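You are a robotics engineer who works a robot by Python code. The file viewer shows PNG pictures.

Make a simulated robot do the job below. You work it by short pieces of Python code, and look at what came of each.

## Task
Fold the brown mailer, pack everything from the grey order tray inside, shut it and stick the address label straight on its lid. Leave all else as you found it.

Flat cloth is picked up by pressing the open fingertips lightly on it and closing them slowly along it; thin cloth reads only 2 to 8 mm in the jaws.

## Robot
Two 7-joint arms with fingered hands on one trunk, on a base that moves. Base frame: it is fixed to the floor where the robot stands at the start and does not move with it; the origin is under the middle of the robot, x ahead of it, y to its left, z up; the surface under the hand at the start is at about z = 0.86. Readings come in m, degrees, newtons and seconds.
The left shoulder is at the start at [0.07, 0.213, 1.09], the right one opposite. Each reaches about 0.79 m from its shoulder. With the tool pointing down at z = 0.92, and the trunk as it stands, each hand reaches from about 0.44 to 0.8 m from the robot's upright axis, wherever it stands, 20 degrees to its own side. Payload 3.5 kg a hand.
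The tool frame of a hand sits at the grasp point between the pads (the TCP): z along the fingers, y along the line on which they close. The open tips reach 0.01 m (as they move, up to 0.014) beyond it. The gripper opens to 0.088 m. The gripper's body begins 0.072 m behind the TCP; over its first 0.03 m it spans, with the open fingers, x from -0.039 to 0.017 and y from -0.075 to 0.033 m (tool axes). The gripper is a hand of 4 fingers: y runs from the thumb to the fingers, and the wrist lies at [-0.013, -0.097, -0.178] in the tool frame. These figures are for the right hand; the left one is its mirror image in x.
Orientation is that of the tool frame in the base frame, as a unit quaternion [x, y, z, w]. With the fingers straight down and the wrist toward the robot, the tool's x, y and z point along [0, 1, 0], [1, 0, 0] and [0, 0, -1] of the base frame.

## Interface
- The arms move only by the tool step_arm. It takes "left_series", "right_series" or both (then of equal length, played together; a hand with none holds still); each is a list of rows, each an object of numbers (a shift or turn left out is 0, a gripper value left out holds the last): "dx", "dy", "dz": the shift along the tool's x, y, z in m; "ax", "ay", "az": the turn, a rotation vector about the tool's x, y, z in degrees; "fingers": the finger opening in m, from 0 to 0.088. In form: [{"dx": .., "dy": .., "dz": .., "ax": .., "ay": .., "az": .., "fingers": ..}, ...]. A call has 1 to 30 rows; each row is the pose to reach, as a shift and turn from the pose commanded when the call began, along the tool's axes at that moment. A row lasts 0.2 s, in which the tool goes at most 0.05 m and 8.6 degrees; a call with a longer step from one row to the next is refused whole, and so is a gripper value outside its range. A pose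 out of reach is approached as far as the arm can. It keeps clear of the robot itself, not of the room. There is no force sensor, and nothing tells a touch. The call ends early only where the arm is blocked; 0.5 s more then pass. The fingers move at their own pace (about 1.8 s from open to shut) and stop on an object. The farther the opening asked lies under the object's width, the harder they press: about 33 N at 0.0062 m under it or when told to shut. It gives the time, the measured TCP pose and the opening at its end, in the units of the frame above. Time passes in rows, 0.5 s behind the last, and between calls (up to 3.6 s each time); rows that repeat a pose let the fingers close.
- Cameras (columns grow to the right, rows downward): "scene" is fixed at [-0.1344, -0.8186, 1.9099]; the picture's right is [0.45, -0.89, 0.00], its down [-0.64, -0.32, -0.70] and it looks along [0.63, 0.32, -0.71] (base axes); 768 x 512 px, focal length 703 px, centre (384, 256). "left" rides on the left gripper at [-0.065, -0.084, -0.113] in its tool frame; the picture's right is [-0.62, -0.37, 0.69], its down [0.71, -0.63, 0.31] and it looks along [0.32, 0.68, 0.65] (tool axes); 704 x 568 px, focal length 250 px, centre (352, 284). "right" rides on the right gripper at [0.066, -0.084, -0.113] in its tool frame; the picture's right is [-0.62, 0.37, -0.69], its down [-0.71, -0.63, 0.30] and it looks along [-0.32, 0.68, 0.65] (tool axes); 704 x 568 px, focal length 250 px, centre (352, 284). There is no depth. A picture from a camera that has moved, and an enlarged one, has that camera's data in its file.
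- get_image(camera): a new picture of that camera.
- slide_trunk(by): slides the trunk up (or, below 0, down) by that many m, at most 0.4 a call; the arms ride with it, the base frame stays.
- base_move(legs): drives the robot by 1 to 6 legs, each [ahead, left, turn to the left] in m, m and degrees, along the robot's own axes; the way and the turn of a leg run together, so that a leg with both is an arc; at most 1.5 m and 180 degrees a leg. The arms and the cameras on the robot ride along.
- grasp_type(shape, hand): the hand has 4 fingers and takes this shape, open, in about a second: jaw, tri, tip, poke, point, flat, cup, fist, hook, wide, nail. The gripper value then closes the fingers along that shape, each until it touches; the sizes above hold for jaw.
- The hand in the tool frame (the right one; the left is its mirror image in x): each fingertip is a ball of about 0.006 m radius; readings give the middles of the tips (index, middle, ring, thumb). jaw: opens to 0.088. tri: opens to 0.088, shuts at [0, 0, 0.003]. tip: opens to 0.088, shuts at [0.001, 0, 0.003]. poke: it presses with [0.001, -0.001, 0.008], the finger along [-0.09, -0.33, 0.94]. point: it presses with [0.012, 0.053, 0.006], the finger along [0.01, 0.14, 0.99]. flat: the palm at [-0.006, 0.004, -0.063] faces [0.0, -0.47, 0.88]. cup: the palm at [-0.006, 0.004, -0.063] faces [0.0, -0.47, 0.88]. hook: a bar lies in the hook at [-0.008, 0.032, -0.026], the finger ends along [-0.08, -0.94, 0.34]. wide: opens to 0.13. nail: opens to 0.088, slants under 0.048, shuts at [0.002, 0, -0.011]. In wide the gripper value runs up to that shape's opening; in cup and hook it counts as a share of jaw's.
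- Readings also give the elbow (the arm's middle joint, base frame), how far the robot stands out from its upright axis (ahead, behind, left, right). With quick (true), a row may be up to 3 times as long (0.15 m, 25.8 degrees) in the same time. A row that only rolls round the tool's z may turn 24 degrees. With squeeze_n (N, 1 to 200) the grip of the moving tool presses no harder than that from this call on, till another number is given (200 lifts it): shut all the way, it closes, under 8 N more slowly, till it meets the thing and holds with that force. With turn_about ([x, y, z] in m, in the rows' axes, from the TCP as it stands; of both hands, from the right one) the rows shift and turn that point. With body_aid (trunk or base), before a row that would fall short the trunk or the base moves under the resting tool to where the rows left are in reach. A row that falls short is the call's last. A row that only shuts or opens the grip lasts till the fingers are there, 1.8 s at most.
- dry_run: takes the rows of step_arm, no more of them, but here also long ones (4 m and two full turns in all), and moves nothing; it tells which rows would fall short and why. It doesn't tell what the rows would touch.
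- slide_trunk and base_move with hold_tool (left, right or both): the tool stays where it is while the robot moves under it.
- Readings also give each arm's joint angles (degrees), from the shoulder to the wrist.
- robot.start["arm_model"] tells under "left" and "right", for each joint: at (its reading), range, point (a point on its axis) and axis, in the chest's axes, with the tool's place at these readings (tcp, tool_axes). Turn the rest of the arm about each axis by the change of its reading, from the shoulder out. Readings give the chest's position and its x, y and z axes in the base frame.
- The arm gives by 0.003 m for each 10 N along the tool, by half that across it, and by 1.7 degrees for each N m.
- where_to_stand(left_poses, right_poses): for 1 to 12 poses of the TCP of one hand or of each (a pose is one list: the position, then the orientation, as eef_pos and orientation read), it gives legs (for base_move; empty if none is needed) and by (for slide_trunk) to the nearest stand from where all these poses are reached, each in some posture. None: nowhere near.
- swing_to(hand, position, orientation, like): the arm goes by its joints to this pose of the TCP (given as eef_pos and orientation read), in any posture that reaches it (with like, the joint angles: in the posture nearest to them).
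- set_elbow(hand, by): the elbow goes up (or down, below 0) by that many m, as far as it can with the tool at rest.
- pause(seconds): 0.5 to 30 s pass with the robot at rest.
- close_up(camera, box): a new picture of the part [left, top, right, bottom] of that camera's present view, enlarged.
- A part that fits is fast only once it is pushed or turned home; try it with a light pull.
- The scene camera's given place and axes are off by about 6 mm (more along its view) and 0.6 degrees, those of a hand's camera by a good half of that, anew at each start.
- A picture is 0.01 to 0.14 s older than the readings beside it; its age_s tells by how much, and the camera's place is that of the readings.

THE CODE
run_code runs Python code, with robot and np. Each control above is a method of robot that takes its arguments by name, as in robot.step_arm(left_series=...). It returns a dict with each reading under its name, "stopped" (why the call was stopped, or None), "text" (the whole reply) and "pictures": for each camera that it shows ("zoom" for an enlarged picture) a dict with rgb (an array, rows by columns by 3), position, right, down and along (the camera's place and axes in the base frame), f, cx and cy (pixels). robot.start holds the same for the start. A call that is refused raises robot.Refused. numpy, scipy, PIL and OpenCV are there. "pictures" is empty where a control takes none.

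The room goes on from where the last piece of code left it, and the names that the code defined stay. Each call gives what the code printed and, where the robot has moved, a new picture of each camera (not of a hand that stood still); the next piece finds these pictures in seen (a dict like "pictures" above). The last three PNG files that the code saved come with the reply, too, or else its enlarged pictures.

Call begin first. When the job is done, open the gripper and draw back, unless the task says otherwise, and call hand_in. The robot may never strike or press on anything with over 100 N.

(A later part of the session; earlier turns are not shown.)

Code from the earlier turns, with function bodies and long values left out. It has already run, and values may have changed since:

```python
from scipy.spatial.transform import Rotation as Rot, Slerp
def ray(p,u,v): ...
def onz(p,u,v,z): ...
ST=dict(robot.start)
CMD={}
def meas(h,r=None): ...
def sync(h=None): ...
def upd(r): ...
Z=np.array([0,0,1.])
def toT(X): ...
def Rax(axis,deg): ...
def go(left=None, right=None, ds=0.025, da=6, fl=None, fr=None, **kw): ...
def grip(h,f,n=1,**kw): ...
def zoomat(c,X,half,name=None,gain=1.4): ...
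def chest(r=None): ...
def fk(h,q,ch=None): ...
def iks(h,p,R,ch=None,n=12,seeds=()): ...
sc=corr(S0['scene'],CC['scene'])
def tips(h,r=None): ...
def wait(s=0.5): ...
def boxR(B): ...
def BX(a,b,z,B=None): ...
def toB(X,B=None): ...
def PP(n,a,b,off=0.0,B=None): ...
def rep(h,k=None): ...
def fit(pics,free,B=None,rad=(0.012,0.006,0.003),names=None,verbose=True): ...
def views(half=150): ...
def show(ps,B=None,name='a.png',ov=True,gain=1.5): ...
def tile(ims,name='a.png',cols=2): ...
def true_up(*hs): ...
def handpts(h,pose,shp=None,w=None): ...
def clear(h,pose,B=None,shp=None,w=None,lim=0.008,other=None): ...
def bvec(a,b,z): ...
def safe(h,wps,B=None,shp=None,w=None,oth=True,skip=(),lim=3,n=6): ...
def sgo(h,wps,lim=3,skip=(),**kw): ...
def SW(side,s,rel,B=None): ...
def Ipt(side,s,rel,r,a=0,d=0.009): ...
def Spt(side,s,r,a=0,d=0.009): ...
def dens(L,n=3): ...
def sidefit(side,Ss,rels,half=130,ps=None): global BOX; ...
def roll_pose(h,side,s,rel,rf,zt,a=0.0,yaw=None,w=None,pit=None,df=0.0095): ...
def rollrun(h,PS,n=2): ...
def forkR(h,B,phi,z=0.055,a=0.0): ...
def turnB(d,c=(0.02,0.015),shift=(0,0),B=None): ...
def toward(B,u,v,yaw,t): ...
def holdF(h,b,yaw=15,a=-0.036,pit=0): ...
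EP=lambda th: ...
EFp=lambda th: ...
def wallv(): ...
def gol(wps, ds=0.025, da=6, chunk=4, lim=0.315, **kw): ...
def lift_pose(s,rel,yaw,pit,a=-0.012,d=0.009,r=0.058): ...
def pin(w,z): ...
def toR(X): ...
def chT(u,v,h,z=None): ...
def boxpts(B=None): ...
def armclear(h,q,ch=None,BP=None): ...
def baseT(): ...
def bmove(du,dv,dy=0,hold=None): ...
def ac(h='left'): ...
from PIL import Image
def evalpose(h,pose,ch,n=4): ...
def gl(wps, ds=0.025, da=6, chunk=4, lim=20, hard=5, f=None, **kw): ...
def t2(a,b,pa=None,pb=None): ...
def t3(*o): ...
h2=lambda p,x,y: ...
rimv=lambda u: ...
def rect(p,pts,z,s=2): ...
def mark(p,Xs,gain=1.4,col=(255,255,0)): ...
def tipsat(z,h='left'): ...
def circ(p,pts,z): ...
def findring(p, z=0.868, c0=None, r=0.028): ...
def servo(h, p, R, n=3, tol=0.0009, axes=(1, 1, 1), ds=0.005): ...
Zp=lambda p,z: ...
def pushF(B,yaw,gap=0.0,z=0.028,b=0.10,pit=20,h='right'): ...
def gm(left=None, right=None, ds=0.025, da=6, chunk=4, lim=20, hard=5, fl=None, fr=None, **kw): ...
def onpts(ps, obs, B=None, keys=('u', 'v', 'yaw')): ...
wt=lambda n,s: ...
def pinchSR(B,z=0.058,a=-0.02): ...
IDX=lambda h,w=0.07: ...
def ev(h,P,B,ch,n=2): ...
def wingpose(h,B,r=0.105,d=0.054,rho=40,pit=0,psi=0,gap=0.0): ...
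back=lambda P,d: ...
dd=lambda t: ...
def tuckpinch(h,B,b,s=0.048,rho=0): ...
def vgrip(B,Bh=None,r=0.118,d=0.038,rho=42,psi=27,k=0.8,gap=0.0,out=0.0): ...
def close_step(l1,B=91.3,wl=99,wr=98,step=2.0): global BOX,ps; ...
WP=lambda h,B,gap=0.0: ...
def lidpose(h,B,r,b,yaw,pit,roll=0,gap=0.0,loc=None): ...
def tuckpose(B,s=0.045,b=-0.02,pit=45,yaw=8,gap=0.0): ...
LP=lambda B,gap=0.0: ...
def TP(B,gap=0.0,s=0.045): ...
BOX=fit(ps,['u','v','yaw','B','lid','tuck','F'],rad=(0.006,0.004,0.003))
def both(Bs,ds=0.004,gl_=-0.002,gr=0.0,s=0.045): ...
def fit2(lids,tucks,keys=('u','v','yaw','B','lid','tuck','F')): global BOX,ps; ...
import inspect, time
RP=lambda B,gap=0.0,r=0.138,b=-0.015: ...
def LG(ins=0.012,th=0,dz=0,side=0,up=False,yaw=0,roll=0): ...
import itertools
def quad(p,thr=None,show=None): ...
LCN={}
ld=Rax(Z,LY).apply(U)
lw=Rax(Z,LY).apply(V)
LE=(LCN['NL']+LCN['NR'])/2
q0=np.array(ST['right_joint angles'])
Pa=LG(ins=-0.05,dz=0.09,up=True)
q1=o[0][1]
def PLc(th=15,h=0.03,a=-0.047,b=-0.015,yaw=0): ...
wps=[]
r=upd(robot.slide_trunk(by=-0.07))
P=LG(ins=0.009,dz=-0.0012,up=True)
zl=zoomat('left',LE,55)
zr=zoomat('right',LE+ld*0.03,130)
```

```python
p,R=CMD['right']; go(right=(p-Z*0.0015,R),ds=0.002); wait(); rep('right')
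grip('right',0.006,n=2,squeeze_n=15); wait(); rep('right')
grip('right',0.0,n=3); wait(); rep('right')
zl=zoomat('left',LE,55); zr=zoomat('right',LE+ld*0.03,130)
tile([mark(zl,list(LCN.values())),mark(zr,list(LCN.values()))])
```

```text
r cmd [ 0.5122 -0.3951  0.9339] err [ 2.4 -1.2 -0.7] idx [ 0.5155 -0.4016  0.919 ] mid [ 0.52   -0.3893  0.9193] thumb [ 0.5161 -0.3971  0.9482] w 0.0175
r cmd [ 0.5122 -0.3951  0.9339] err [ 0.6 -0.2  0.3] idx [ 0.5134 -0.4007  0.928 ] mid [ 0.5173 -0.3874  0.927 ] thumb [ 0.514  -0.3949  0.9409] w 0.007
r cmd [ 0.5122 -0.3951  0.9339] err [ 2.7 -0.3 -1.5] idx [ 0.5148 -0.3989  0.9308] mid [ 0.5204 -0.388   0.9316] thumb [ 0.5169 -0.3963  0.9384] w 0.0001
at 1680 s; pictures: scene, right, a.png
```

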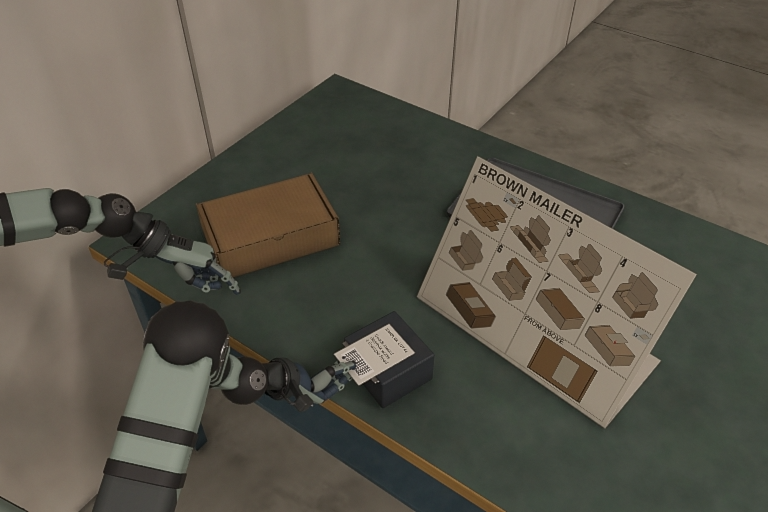

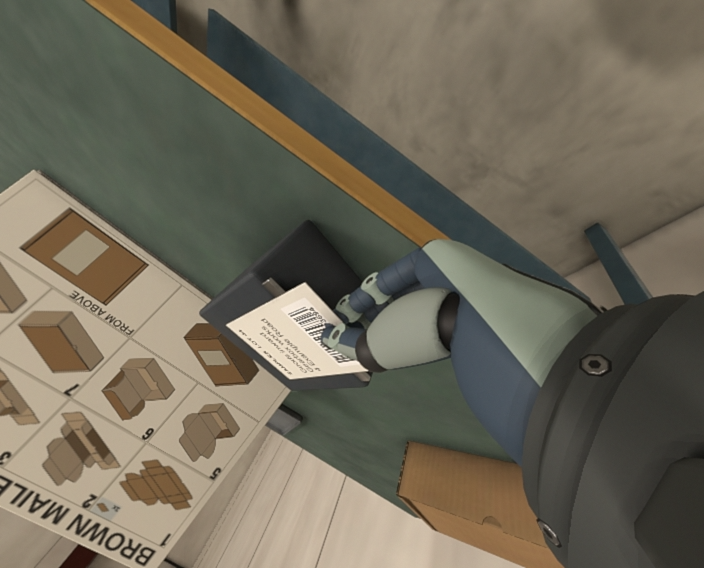

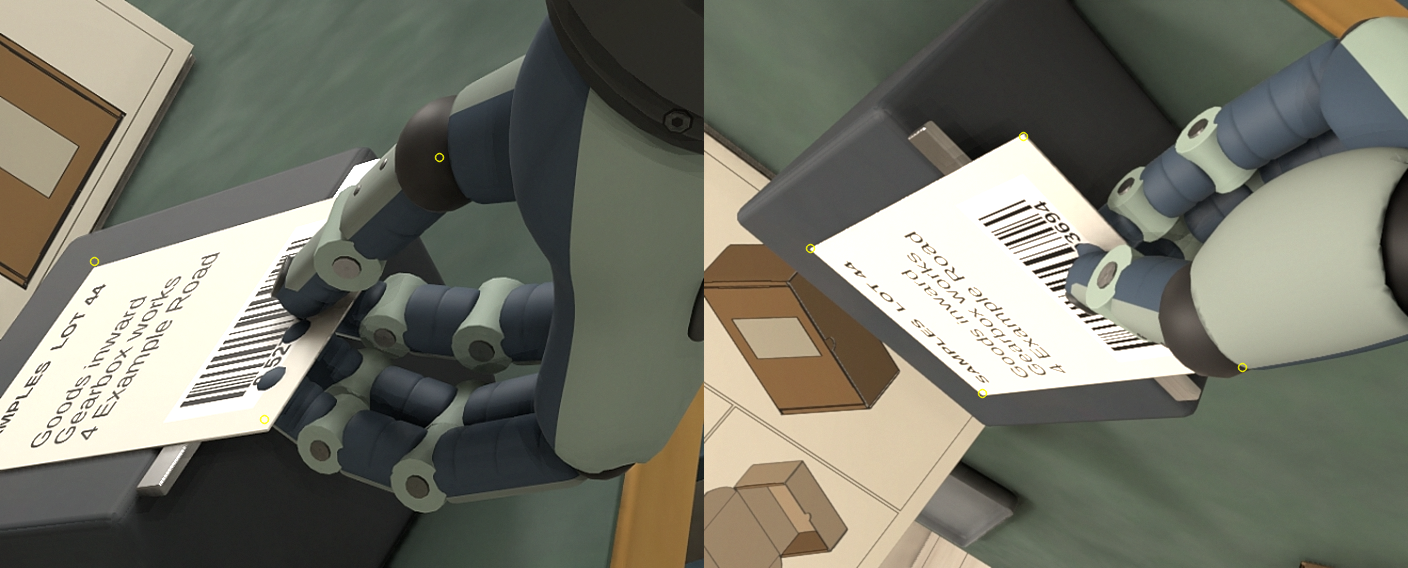

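```python
p,R=CMD['right']; go(right=(p-ld*0.008+Z*0.0015,R),ds=0.0015); wait(); rep('right')
zl=zoomat('left',LE,55); zr=zoomat('right',LE+ld*0.03,130)
tile([mark(zl,list(LCN.values())),mark(zr,list(LCN.values()))])
```

```text
r cmd [ 0.5047 -0.3924  0.9354] err [ 1.9 -0.2 -0.9] idx [ 0.5078 -0.3984  0.9315] mid [ 0.5121 -0.3841  0.9315] thumb [ 0.5084 -0.3931  0.9384] w 0.0001
at 1682 s; pictures: scene, right, a.png
```

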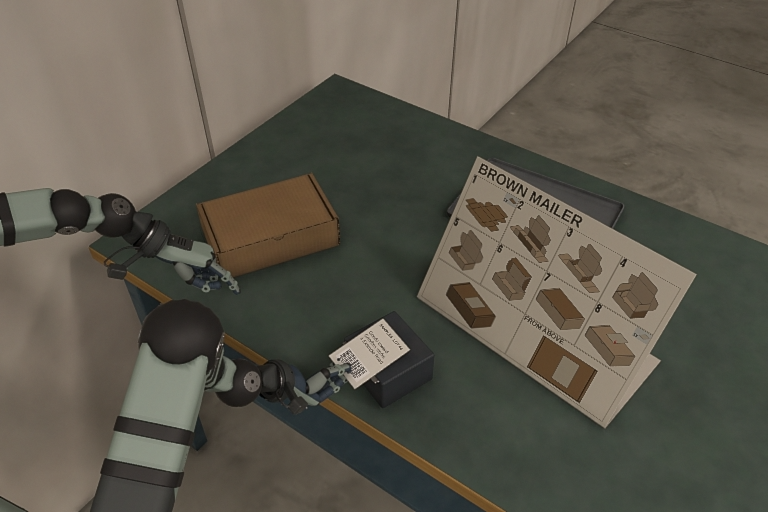

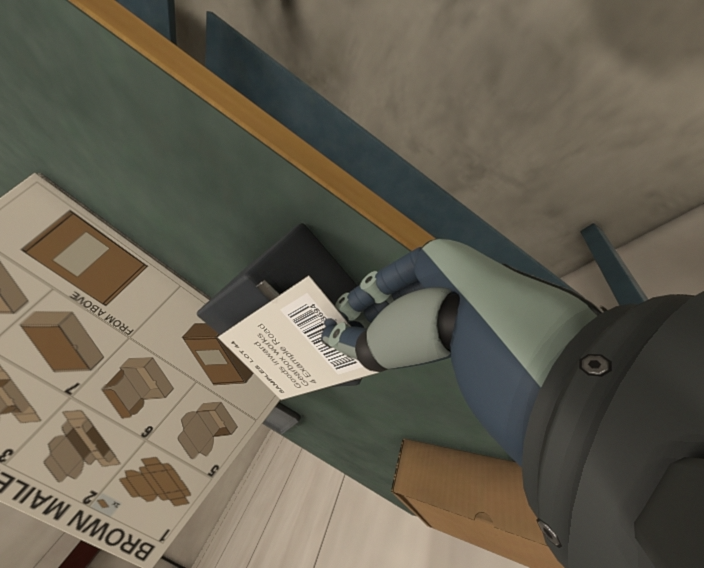

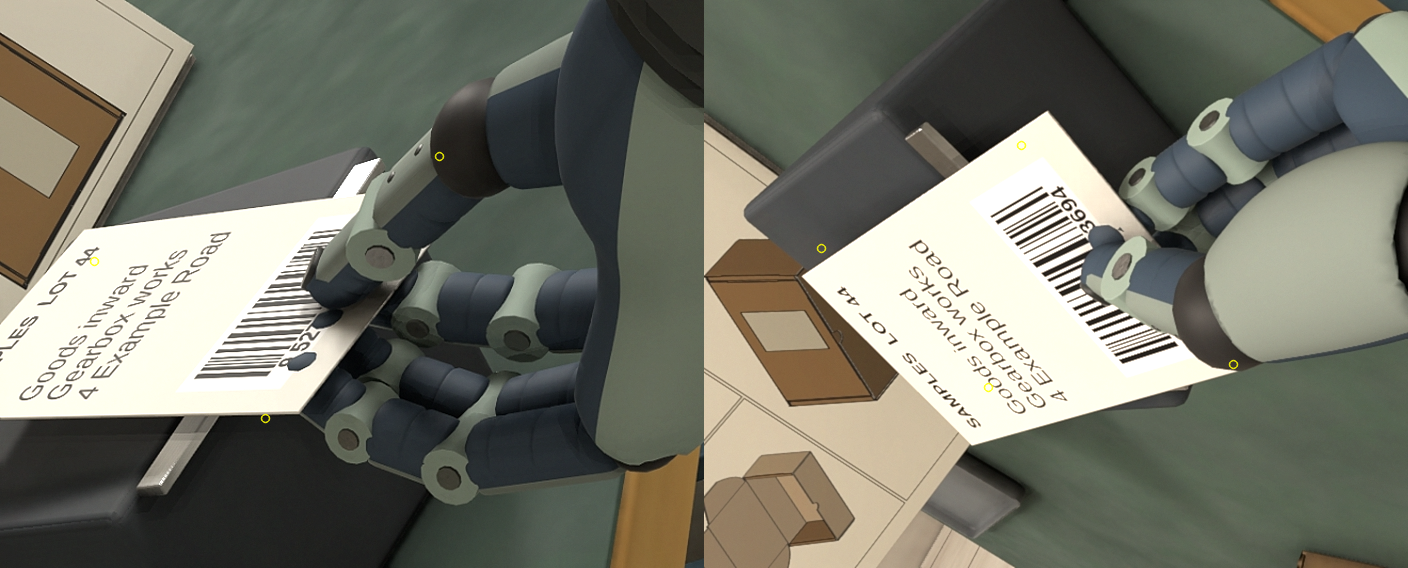

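```python
p,R=CMD['right']; go(right=(p+Z*0.06-ld*0.005,R),ds=0.008); wait(); rep('right')
p,R=meas('right'); LC=p+R.apply([0,-0.008,0.05])
zl=zoomat('left',LC,70); zr=zoomat('right',LC,130); z3=zoomat('scene',LC,65)
tile([mark(zl,[LC],1.1),mark(zr,[LC],1.1),mark(z3,[LC],1.1)])
```

```text
r cmd [ 0.5    -0.3907  0.9954] err [ 2.4 -0.  -1.4] idx [ 0.5036 -0.3965  0.991 ] mid [ 0.5069 -0.3836  0.9917] thumb [ 0.5042 -0.3912  0.9979] w 0.0001
at 1685 s; pictures: scene, right, a.png
```

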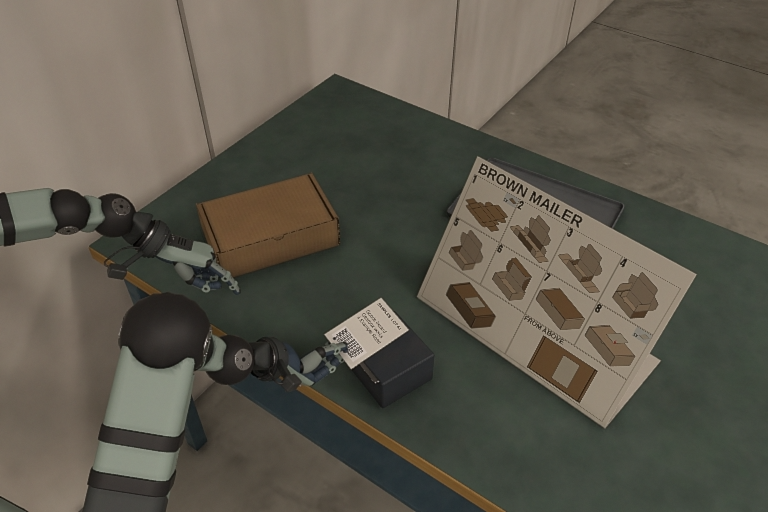

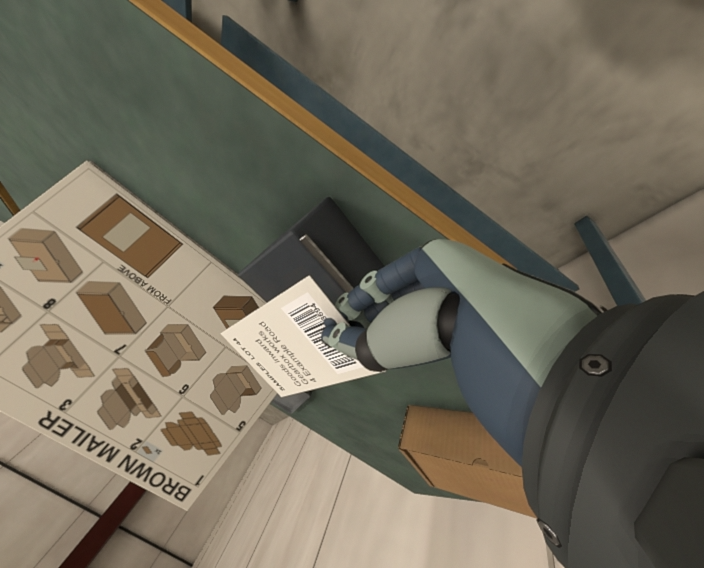

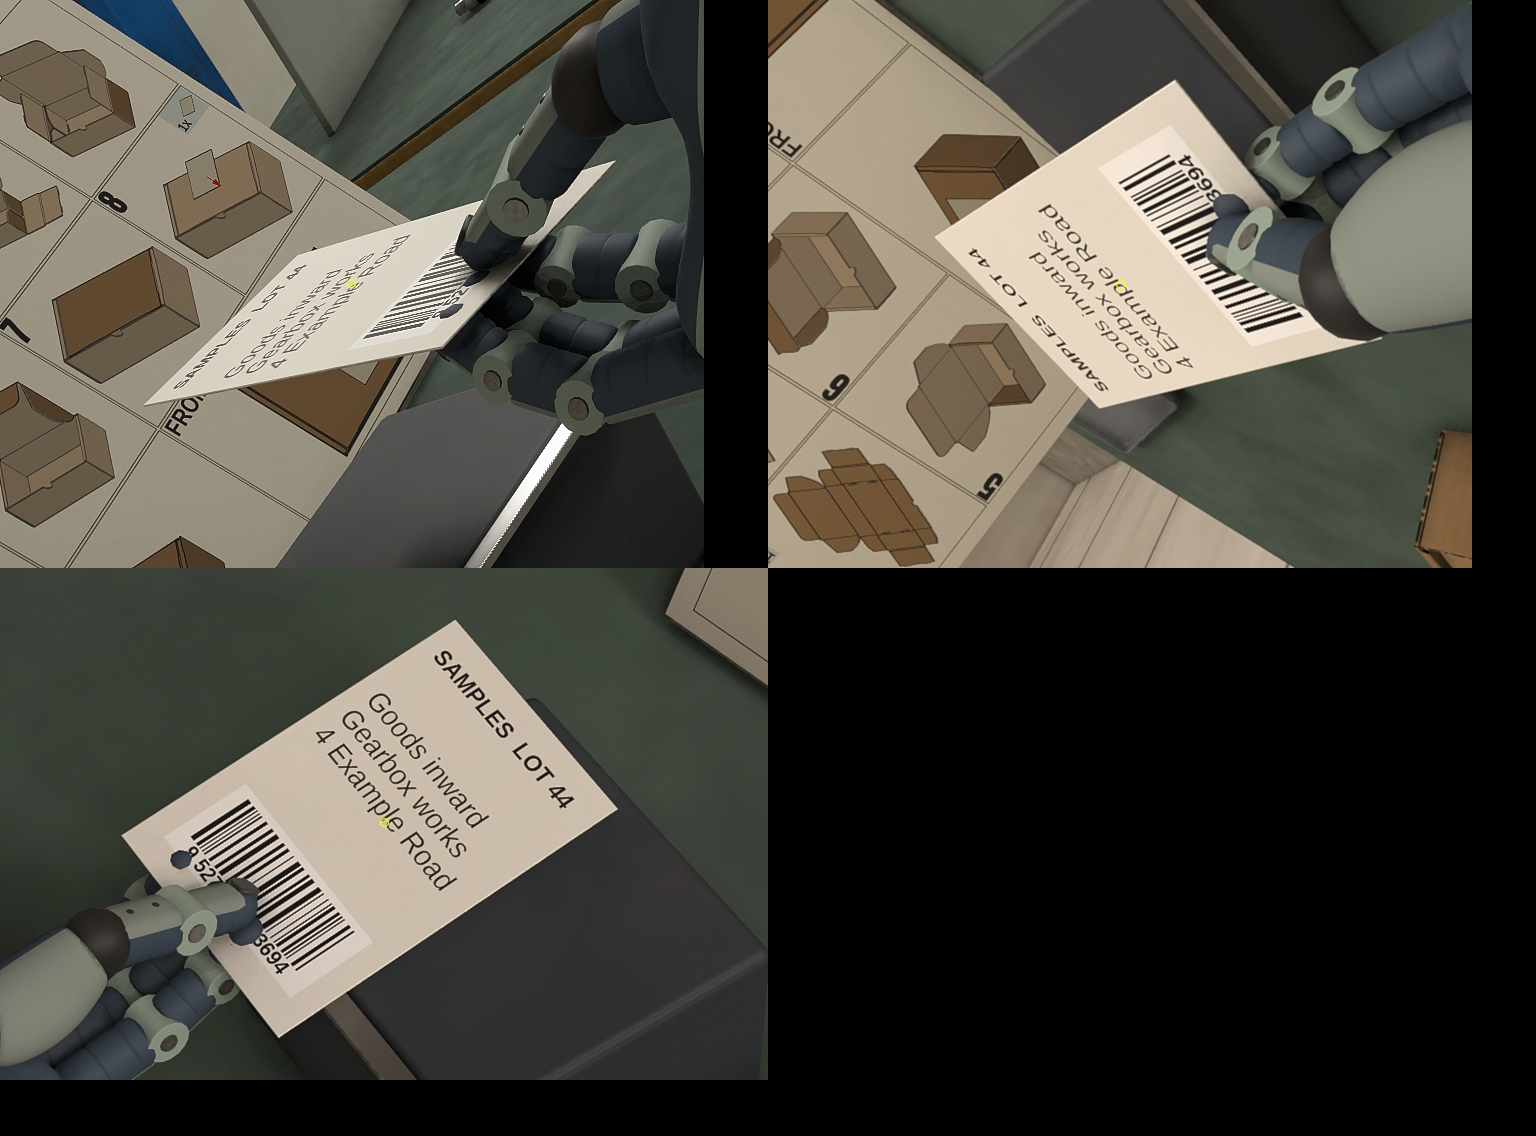

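```python
from scipy.optimize import least_squares
LL,LWd=0.1142,0.0757
LPTS={'FL':(LL/2,LWd/2,0),'NL':(-LL/2,LWd/2,0),'NR':(-LL/2,-LWd/2,0),'FR':(LL/2,-LWd/2,0)}
def labfit(obs,c0,R0):
    def res(x):
        R=Rot.from_rotvec(x[3:])*R0; r=[]
        for k,o in obs.items():
            X=c0+x[:3]+R.apply(LPTS[k])
            for p,u,v in o:
                oo,d=ray(p,u,v); r+=list(np.cross(X-oo,d))
        return np.array(r)
    s=least_squares(res,np.zeros(6)); print('rms mm',(np.sqrt((s.fun**2).mean())*1000).round(2))
    return c0+s.x[:3],Rot.from_rotvec(s.x[3:])*R0
obs={'FL':[(z3,455,620-568),(zl,144,405),(zr,1100-768,408)],'NL':[(z3,122,836-568),(zl,442,346),(zr,1383-768,340)],'NR':[(z3,279,1037-568),(zl,615,161),(zr,1175-768,80)],'FR':[(z3,617,809-568),(zl,299,253),(zr,935-768,236)]}
R0=Rot.from_matrix(np.array([ld,lw,Z]).T)
c,RL=labfit(obs,LC,R0)
p,R=meas('right')
LT=(R.inv().apply(c-p),R.inv()*RL); print(LT[0].round(4),LT[1].as_matrix().round(3))
print('label ypr in T',(Rax(Z,8.6)*RL).as_euler('ZYX',degrees=True).round(1))
for k in LPTS: print(k,(LT[0]+LT[1].apply(LPTS[k])).round(4))
```

```text
rms mm 0.66
[-0.0019 -0.0065  0.0475] [[-0.01  -0.992  0.125]
 [-0.132 -0.122 -0.984]
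 [ 0.991 -0.026 -0.13 ]]
label ypr in T [-19.1  -7.6   7. ]
FL [-0.04   -0.0187  0.1031]
NL [-0.0389 -0.0035 -0.0101]
NR [ 0.0362  0.0057 -0.0081]
FR [ 0.0351 -0.0094  0.1051]
at 1685 s; pictures: none, as the robot has not moved
```

```python
LB=-0.016
def labpose(th,gap=0.0,a0=0.0,b=None,B=None,dyaw=0):
    # label tilted by th about its far edge, which lies gap over the lid
    B=B or BOX; b=LB if b is None else b
    r=0.0785-(a0+LL/2)
    E=PP('lid',0.1535+r,b,-0.003,B); x=E-PP('lid',0.1535+r+0.1,b,-0.003,B); x/=np.linalg.norm(x)
    y=BX(0,1,0,B)-BX(0,0,0,B); n=np.cross(x,y)
    R=Rot.from_matrix(np.array([x,y,n]).T)*Rax([0,0,1],dyaw)*Rax([0,1,0],th)
    return E+n*(gap+0.001)-R.apply([LL/2,0,0]),R
def toolfor(Lp):
    R=Lp[1]*LT[1].inv(); return Lp[0]-R.apply(LT[0]),R
for th in (10,12,14,16,18):
    P=toolfor(labpose(th)); print(th,toB(P[0]).round(4),clear('right',P,BOX,'jaw',0.0,lim=0.01),clear('right',P,BOX,'jaw',0.008,lim=0.01))
out=[]; t0=time.time()
for u,v,hd,cz in itertools.product((0.3,0.35,0.39),(-0.42,-0.47,-0.52),(55,62,70),(1.17,1.25)):
    ch=chT(u,v,hd,cz); o=iks('right',*toolfor(labpose(15)),ch=ch,n=0,seeds=[np.array([121,-8,35,114,40,23,-157.])])
    if not o: continue
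    x=o[0]; c=armclear('right',x[1],ch)
    best=(-99,None,None,None)
    for ly in (-73,-50):
        Pl=lidpose('left',BOX,0.03,LB,ly,15,-11)
        ol=iks('left',*Pl,ch=ch,n=0,seeds=[np.array(ST['left_joint angles'])])
        if ol:
            cl=armclear('left',ol[0][1],ch); best=max(best,(round(ol[0][0]),ly,ol[0][1].round().astype(int).tolist(),min(cl.values())),key=lambda z:z[0])
    out.append((round(x[0]),(u,v,hd,cz),x[1].round().astype(int).tolist(),min(c,key=c.get),min(c.values()),best))
for o in sorted(out,key=lambda o:-min(o[0],o[5][0]))[:14]: print(o)
```

```text
10 [-0.047  -0.0175  0.0903] {'ring-F': -1, 'mid-F': -7, 'idx-F': 7, 'midtip-lid': 0, 'ring-lid': -5, 'ringtip-lid': -1, 'mid-lid': -5, 'idxtip-lid': 8, 'idx-lid': 10, 'ring-tuck': -4, 'mid-tuck': -4} {'ring-F': -3, 'mid-F': -6, 'idx-F': 2, 'midtip-lid': -5, 'ring-lid': -6, 'ringtip-lid': -5, 'mid-lid': -6, 'idxtip-lid': 4, 'idx-lid': 5, 'ringtip-tuck': 8, 'ring-tuck': -6, 'mid-tuck': -6, 'idx-tuck': 7}
12 [-0.0464 -0.0175  0.094 ] {'ring-F': 0, 'mid-F': -6, 'ringtip-lid': 3, 'midtip-lid': 4, 'mid-lid': -1, 'ring-lid': -1, 'ring-tuck': 1, 'mid-tuck': 0} {'ring-F': 0, 'mid-F': -6, 'idx-F': 6, 'midtip-lid': 0, 'ring-lid': -4, 'ringtip-lid': -1, 'mid-lid': -4, 'idxtip-lid': 8, 'idx-lid': 9, 'ringtip-tuck': 9, 'ring-tuck': -3, 'mid-tuck': -2}
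14 [-0.0457 -0.0175  0.0976] {'ring-F': 2, 'mid-F': -1, 'ringtip-lid': 7, 'midtip-lid': 8, 'mid-lid': 3, 'ring-lid': 4, 'ring-tuck': 5, 'mid-tuck': 5} {'ring-F': 1, 'mid-F': -4, 'ringtip-lid': 3, 'midtip-lid': 4, 'mid-lid': 1, 'ring-lid': 1, 'ring-tuck': 2, 'mid-tuck': 2}
16 [-0.0449 -0.0175  0.1011] {'ring-F': 6, 'mid-F': 4, 'ring-lid': 8, 'mid-lid': 8, 'ring-tuck': 9, 'mid-tuck': 9} {'ring-F': 4, 'mid-F': 1, 'ringtip-lid': 7, 'midtip-lid': 7, 'mid-lid': 5, 'ring-lid': 5, 'ring-tuck': 7, 'mid-tuck': 6}
18 [-0.0439 -0.0175  0.1047] {'ring-F': 10, 'mid-F': 9} {'ring-F': 8, 'mid-F': 5, 'ring-lid': 10, 'mid-lid': 10}
(19, (0.39, -0.42, 62, 1.25), [119, -3, 37, 125, 51, 27, -152], 'BOX', 158, (38, -50, [91, 15, 56, 86, 4, 6, -68], 93))
(19, (0.39, -0.47, 70, 1.25), [122, -2, 28, 121, 44, 23, -153], 'BOX', 158, (26, -50, [86, 3, 59, 62, 7, -11, -71], 93))
(16, (0.39, -0.47, 70, 1.17), [135, 5, 35, 127, 47, 13, -156], 'DISP', 150, (29, -50, [97, 6, 62, 71, 12, -11, -65], 93))
(15, (0.39, -0.52, 70, 1.25), [122, -7, 24, 110, 36, 15, -157], 'BOX', 158, (21, -50, [83, -2, 57, 44, 5, -24, -72], 93))
(14, (0.35, -0.47, 70, 1.25), [125, -3, 17, 121, 30, 24, -158], 'BOX', 158, (17, -50, [83, -6, 61, 48, 9, -15, -72], 93))
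(14, (0.39, -0.42, 55, 1.25), [119, -8, 40, 119, 49, 24, -158], 'BOX', 158, (48, -50, [93, 25, 53, 93, 2, 11, -67], 93))
(14, (0.39, -0.47, 62, 1.25), [120, -8, 33, 114, 43, 19, -158], 'BOX', 158, (38, -50, [90, 15, 55, 75, 3, -4, -69], 93))
(13, (0.35, -0.42, 70, 1.25), [124, 4, 21, 131, 39, 33, -155], 'BOX', 158, (20, -50, [84, -3, 63, 64, 11, -4, -71], 93))
(13, (0.39, -0.42, 55, 1.17), [132, -3, 47, 125, 51, 14, -159], 'DISP', 150, (47, -73, [102, 24, 53, 81, 4, -24, -75], 100))
(13, (0.39, -0.42, 62, 1.17), [133, 3, 44, 131, 53, 16, -154], 'DISP', 150, (41, -50, [101, 18, 59, 93, 11, 5, -61], 93))
(13, (0.39, -0.52, 70, 1.17), [135, -3, 29, 115, 38, 6, -159], 'DISP', 152, (25, -50, [94, 2, 60, 55, 10, -22, -67], 93))
(12, (0.35, -0.42, 62, 1.25), [123, -2, 26, 125, 38, 28, -160], 'BOX', 158, (32, -50, [88, 9, 59, 76, 7, 3, -67], 93))
(12, (0.39, -0.42, 70, 1.25), [120, 2, 32, 132, 52, 31, -145], 'BOX', 158, (28, -50, [87, 5, 60, 75, 8, 0, -70], 93))
(12, (0.39, -0.47, 62, 1.17), [134, -3, 39, 120, 45, 10, -160], 'DISP', 150, (41, -50, [100, 18, 58, 82, 10, -5, -63], 93))
at 1685 s; pictures: none, as the robot has not moved
```

```python
r=upd(robot.slide_trunk(by=0.11)); sync(); print(r['stopped'],chest()[0])
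b=baseT(); bmove(0.0,-0.44-b[1])
bmove(0,0,65-baseT()[2]); print(ac('left'),ac('right'))
b=baseT(); bmove(0.2-b[0],-0.44-b[1]); print(ac('left'),ac('right')); rep('left'); rep('right')
print([l for l in ST['text'].split('\n') if 'stand' in l or 'ahead' in l])
```

```text
None [-0.1424 -0.2616  1.2542]
base None [-0.106, -0.443, 10.2]
base None [-0.105, -0.44, 64.7]
{'CARD': 964, 'DISP': 693, 'BOX': 661, 'WALL': 172} {'CARD': 656, 'DISP': 410, 'BOX': 434, 'WALL': 412}
base None [0.198, -0.439, 64.5]
{'CARD': 692, 'DISP': 436, 'BOX': 426, 'WALL': 167} {'CARD': 391, 'DISP': 244, 'BOX': 243, 'WALL': 408}
l cmd [0.4058 0.1127 1.103 ] err [0. 0. 0.] idx [0.4583 0.1068 1.1142] mid [0.3897 0.1277 1.1466] thumb [0.4281 0.1058 1.1325] w 0.0805
r cmd [ 0.6419 -0.0062  1.1047] err [0. 0. 0.] idx [ 0.6477 -0.0107  1.1028] mid [0.6388 0.0017 1.1024] thumb [ 0.644  -0.0057  1.111 ] w 0.0001
['stands out: [0.64, 0.265, 0.413, 0.27]']
at 1695 s; pictures: scene, right, left
```

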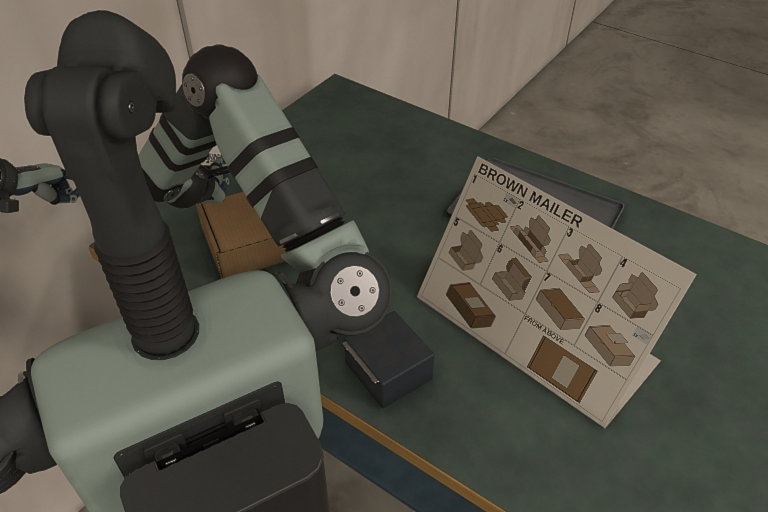

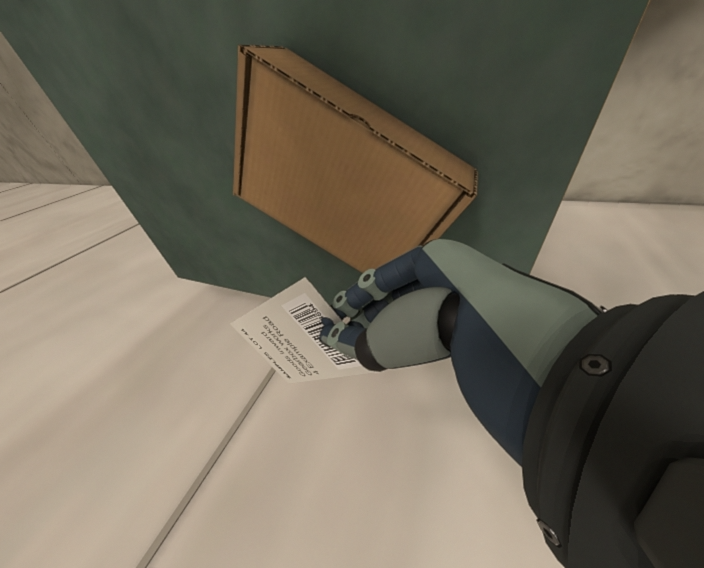

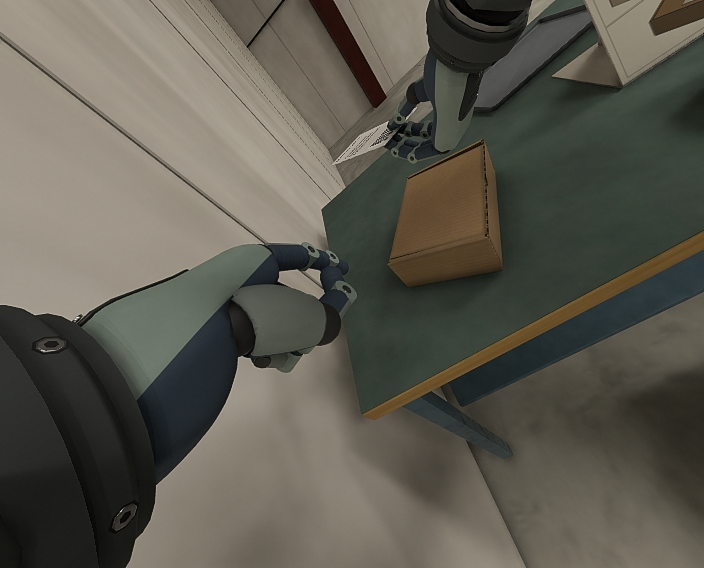

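```python
for z in (1.1,1.2,1.3): print(z,[toT(onz(sc,x,y,z)).round(3).tolist() for x,y in ((322,445),(290,403),(125,470),(315,340),(322,425))])
print(toT(chest()[0]))
r=robot.where_to_stand(right_poses=[list(map(float,toolfor(labpose(17))[0]))+list(map(float,toolfor(labpose(17))[1].as_quat()))]); print(r['text'][:200])
```

```text
1.1 [[0.308, -0.512, 1.1], [0.332, -0.438, 1.1], [0.141, -0.336, 1.1], [0.432, -0.399, 1.1], [0.331, -0.494, 1.1]]
1.2 [[0.268, -0.552, 1.2], [0.289, -0.487, 1.2], [0.121, -0.397, 1.2], [0.377, -0.453, 1.2], [0.288, -0.536, 1.2]]
1.3 [[0.228, -0.592, 1.3], [0.246, -0.536, 1.3], [0.102, -0.459, 1.3], [0.321, -0.507, 1.3], [0.245, -0.578, 1.3]]
[ 0.2002 -0.4354  1.253 ]
legs: []
by: 0.0
at 1695 s; pictures: scene
```

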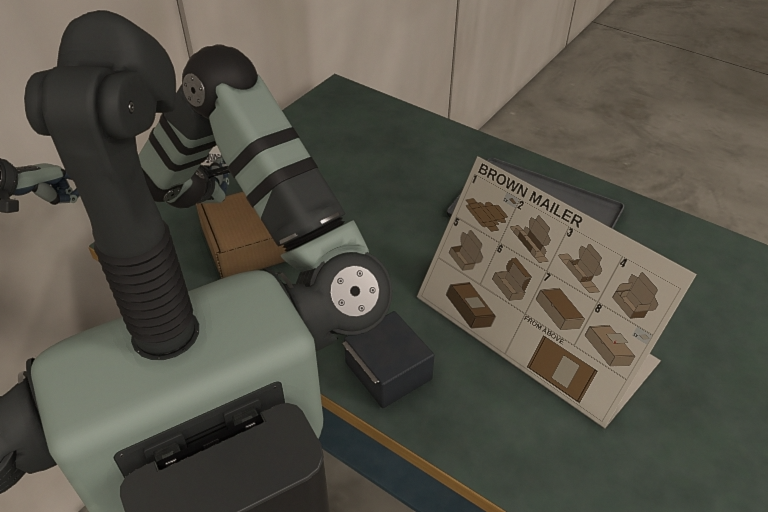

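```python
b=baseT(); bmove(0.375-b[0],-0.44-b[1]); print(ac('left'),ac('right'))
P=toolfor(labpose(17,gap=0.04))
print(ev('right',P,BOX,chest()))
print(gm(right=P,ds=0.015,da=4,chunk=8)); wait(); rep('right'); print(ST['right_joint angles'])
```

```text
base None [0.375, -0.443, 64.8]
{'CARD': 538, 'DISP': 316, 'BOX': 328, 'WALL': 169} {'CARD': 237, 'DISP': 234, 'BOX': 222, 'WALL': 410}
(15, 126, 'BOX', 199)
{}
r cmd [ 0.7108 -0.0709  1.0059] err [-1.1  1.6 -2. ] idx [ 0.7148 -0.0704  1.0008] mid [ 0.7033 -0.0647  1.0001] thumb [ 0.7114 -0.0656  1.0078] w 0.0001
[131.5, -3.8, 31.0, 126.2, 39.5, 16.9, -155.4]
at 1701 s; pictures: scene, right, left
```

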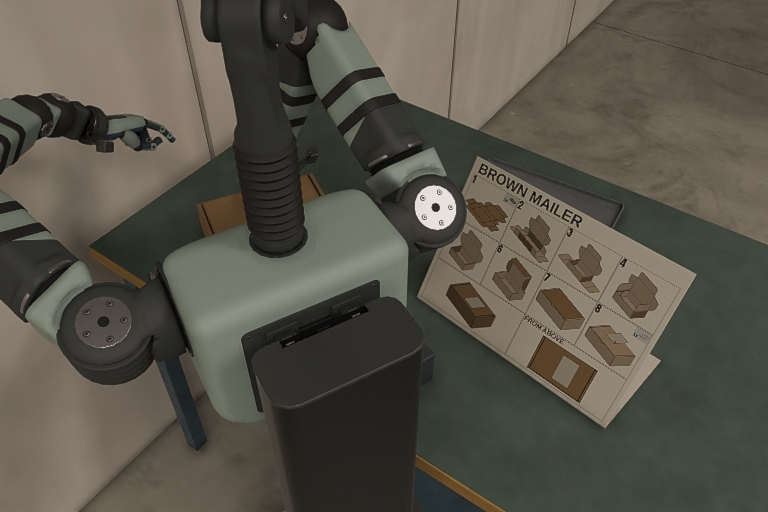

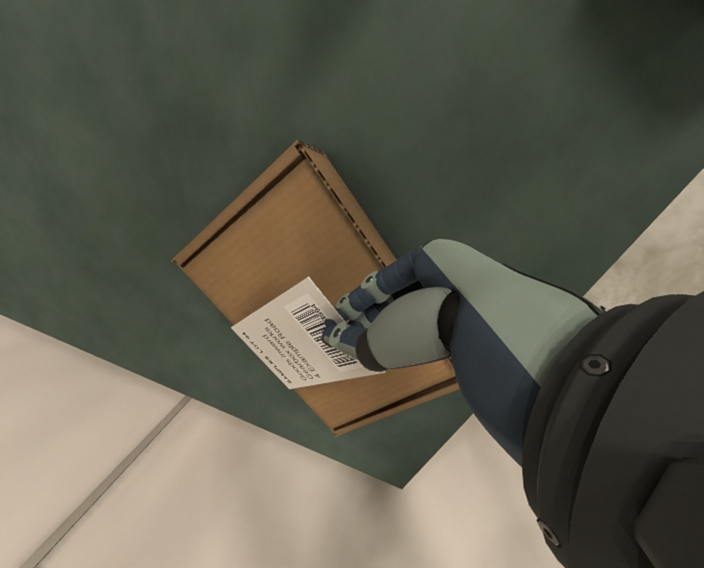

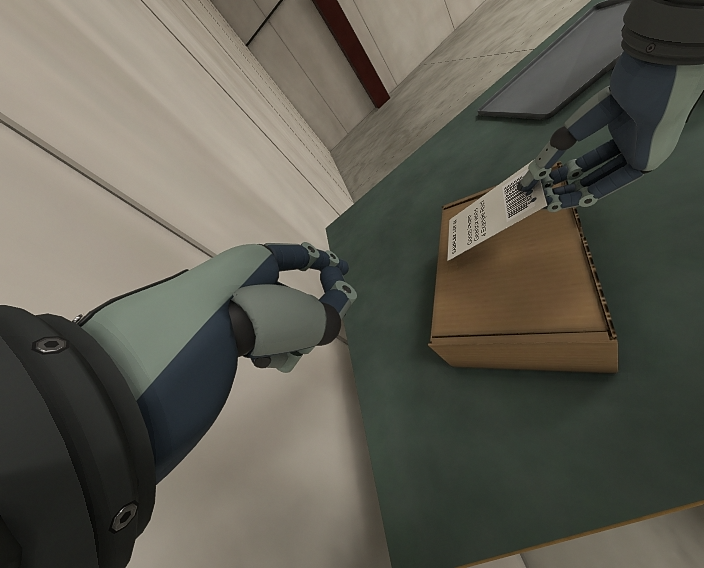

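```python
LPl=lambda r,b,gap: lidpose('left',BOX,r,b,-65,8,-8,gap=gap)
P=LPl(0.032,0.065,0.04)
print(ev('left',P,BOX,chest()),ev('left',LPl(0.032,LB,0.003),BOX,chest()))
print(clear('left',LPl(0.032,LB,0.003),BOX,'point',0,lim=0.03,other=handpts('right',toolfor(labpose(17)))))
print(safe('left',P))
print(gm(left=P,ds=0.02,da=5,chunk=5)); wait(); rep('left')
p,R=meas('right'); c0=p+R.apply(LT[0]); R0=R*LT[1]
zl=zoomat('left',c0,120); zr=zoomat('right',c0,130)
Xs=[c0+R0.apply(v) for v in LPTS.values()]
tile([mark(zl,Xs,1.2),mark(zr,Xs,1.2)])
```

```text
(38, 71, 'BOX', 184) (25, 59, 'BOX', 119)
{'ringtip-B': 27, 'ring-B': 23, 'idxtip-B': 26, 'thumbtip-lid': 24, 'midtip-lid': 20, 'ring-lid': 18, 'ringtip-lid': 18, 'mid-lid': 20, 'idxtip-lid': 1, 'idx-lid': 14}
(30, '')
{}
l cmd [0.6355 0.0642 0.975 ] err [-1.6  0.8  1.3] idx [0.6846 0.0486 0.9851] mid [0.6223 0.0805 1.0212] thumb [0.6553 0.0524 1.0045] w 0.0805
at 1705 s; pictures: scene, left, a.png
```

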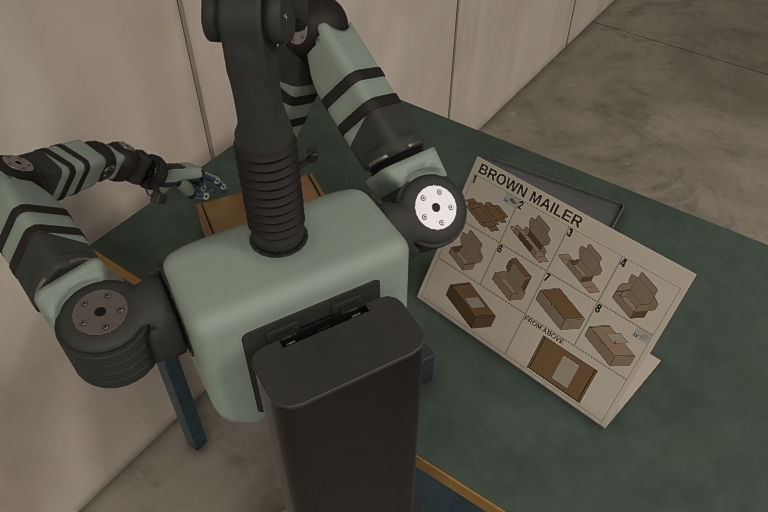

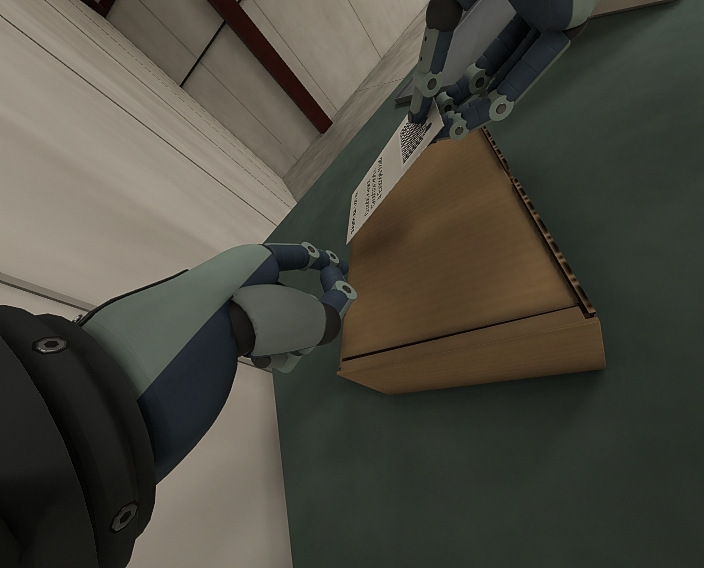

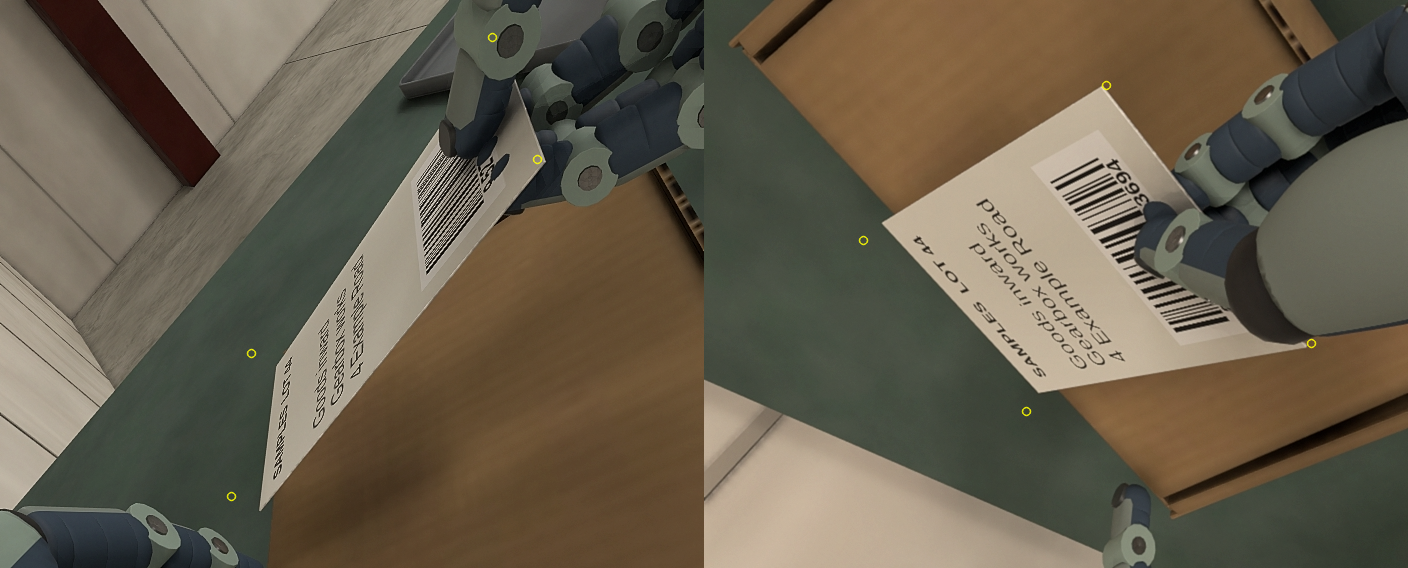

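```python
obs={'FL':[(zl,261,510),(zr,1039-704,393)],'NL':[(zl,545,163),(zr,1314-704,344)],'NR':[(zl,514,79),(zr,1103-704,87)],'FR':[(zl,277,365),(zr,883-704,223)]}
def relab(obs,c0,R0,setit=True):
    global LT
    c,RL=labfit(obs,c0,R0); p,R=meas('right')
    T_=(R.inv().apply(c-p),R.inv()*RL)
    if setit: LT=T_
    print('in tool',T_[0].round(4),T_[1].as_matrix()[1].round(3),'in box',toB(c).round(4),'ypr',(boxR(BOX).inv()*RL).as_euler('ZYX',degrees=True).round(1))
    print({k:toB(c+RL.apply(v)).round(4).tolist() for k,v in LPTS.items()})
    return c,RL
relab({k:[o[1]] for k,o in obs.items()},c0,R0,False)
c,RL=relab(obs,c0,R0)
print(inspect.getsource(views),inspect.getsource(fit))
ps=views(170); B2=fit(ps[1:],['u','v','yaw','lid'],rad=(0.006,0.004,0.003)); 
Bsave=dict(BOX); BOX=B2; show(ps[1:]); BOX=Bsave
```

```text
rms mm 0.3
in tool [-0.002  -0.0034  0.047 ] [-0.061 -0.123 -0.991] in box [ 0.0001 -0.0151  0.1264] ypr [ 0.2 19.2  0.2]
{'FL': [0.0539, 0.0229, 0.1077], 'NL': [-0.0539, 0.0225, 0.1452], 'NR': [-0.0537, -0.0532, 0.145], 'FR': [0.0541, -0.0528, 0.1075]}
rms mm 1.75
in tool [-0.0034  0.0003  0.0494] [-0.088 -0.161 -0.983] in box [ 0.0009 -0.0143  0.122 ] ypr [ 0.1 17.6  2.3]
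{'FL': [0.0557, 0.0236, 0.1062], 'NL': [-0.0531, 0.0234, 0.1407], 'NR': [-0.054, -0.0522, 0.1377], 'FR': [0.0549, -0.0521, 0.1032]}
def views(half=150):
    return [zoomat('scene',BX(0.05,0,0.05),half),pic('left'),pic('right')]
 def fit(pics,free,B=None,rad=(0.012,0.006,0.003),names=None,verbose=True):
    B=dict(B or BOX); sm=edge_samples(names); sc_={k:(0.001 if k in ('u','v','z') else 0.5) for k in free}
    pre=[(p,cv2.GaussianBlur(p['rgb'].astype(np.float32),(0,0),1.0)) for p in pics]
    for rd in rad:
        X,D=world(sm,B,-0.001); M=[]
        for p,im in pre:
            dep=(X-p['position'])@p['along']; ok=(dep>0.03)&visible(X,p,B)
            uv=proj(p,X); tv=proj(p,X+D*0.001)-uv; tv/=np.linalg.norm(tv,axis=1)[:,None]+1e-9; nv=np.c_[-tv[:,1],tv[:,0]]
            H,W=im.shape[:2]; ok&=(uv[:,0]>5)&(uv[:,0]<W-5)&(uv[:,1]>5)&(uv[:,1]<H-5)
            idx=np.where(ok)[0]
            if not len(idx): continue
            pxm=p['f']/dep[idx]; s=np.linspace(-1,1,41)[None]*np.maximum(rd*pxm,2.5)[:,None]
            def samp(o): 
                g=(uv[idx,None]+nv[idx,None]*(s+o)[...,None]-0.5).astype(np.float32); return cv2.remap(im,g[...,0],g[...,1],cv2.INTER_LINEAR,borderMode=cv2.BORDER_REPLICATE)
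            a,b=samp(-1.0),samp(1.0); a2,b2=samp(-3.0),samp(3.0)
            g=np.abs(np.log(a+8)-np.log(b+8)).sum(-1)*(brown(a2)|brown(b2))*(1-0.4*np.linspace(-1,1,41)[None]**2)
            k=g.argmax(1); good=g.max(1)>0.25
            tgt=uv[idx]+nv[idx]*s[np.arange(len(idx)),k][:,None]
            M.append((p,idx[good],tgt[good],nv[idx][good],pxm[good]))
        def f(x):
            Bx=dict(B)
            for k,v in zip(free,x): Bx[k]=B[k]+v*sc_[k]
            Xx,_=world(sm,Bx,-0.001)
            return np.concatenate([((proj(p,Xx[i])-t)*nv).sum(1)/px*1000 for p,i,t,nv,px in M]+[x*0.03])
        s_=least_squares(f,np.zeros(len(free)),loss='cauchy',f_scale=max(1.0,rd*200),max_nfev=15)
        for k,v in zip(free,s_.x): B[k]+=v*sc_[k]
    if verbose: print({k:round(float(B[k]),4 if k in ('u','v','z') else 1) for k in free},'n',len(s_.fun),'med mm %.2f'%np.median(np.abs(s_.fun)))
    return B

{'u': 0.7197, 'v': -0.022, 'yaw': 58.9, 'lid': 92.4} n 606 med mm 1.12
at 1705 s; pictures: a.png
```

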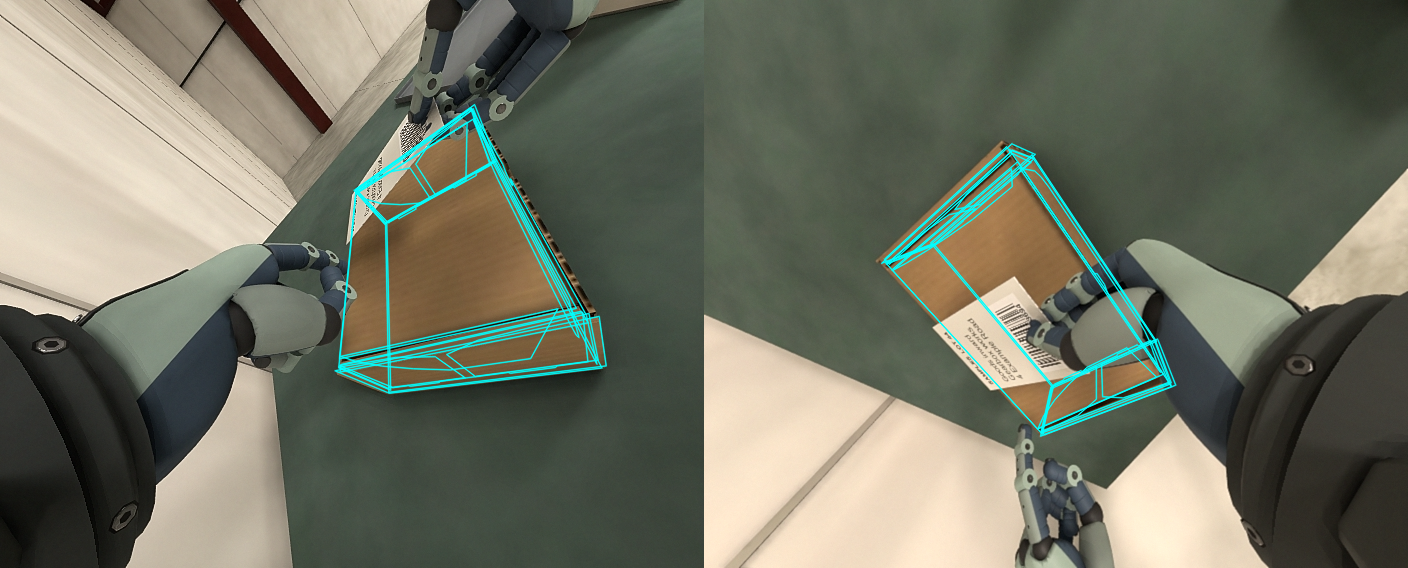

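```python
relab({k:[o[1]] for k,o in obs.items()},c0,R0,True)
zb=zoomat('right',BX(0,0,0.075),200); zlb=zoomat('left',BX(0,0.03,0.075),200)
Br=fit([zb],['u','v','yaw','z'],rad=(0.01,0.006,0.003)); Bl=fit([zlb],['u','v','yaw','z'],rad=(0.01,0.006,0.003))
Bsave=dict(BOX); BOX=Br; show([zb]); a1=np.array(Image.open('a.png')); BOX=Bl; show([zlb]); a2=np.array(Image.open('a.png')); BOX=Bsave
tile([a1,a2,mark(zb,[]),mark(zlb,[])])
```

```text
rms mm 0.3
in tool [-0.002  -0.0034  0.047 ] [-0.061 -0.123 -0.991] in box [ 0.0001 -0.0151  0.1264] ypr [ 0.2 19.2  0.2]
{'FL': [0.0539, 0.0229, 0.1077], 'NL': [-0.0539, 0.0225, 0.1452], 'NR': [-0.0537, -0.0532, 0.145], 'FR': [0.0541, -0.0528, 0.1075]}
{'u': 0.7227, 'v': -0.0231, 'yaw': 59.2, 'z': 0.8652} n 311 med mm 0.37
{'u': 0.7176, 'v': -0.0229, 'yaw': 59.4, 'z': 0.8639} n 263 med mm 0.41
at 1705 s; pictures: a.png
```

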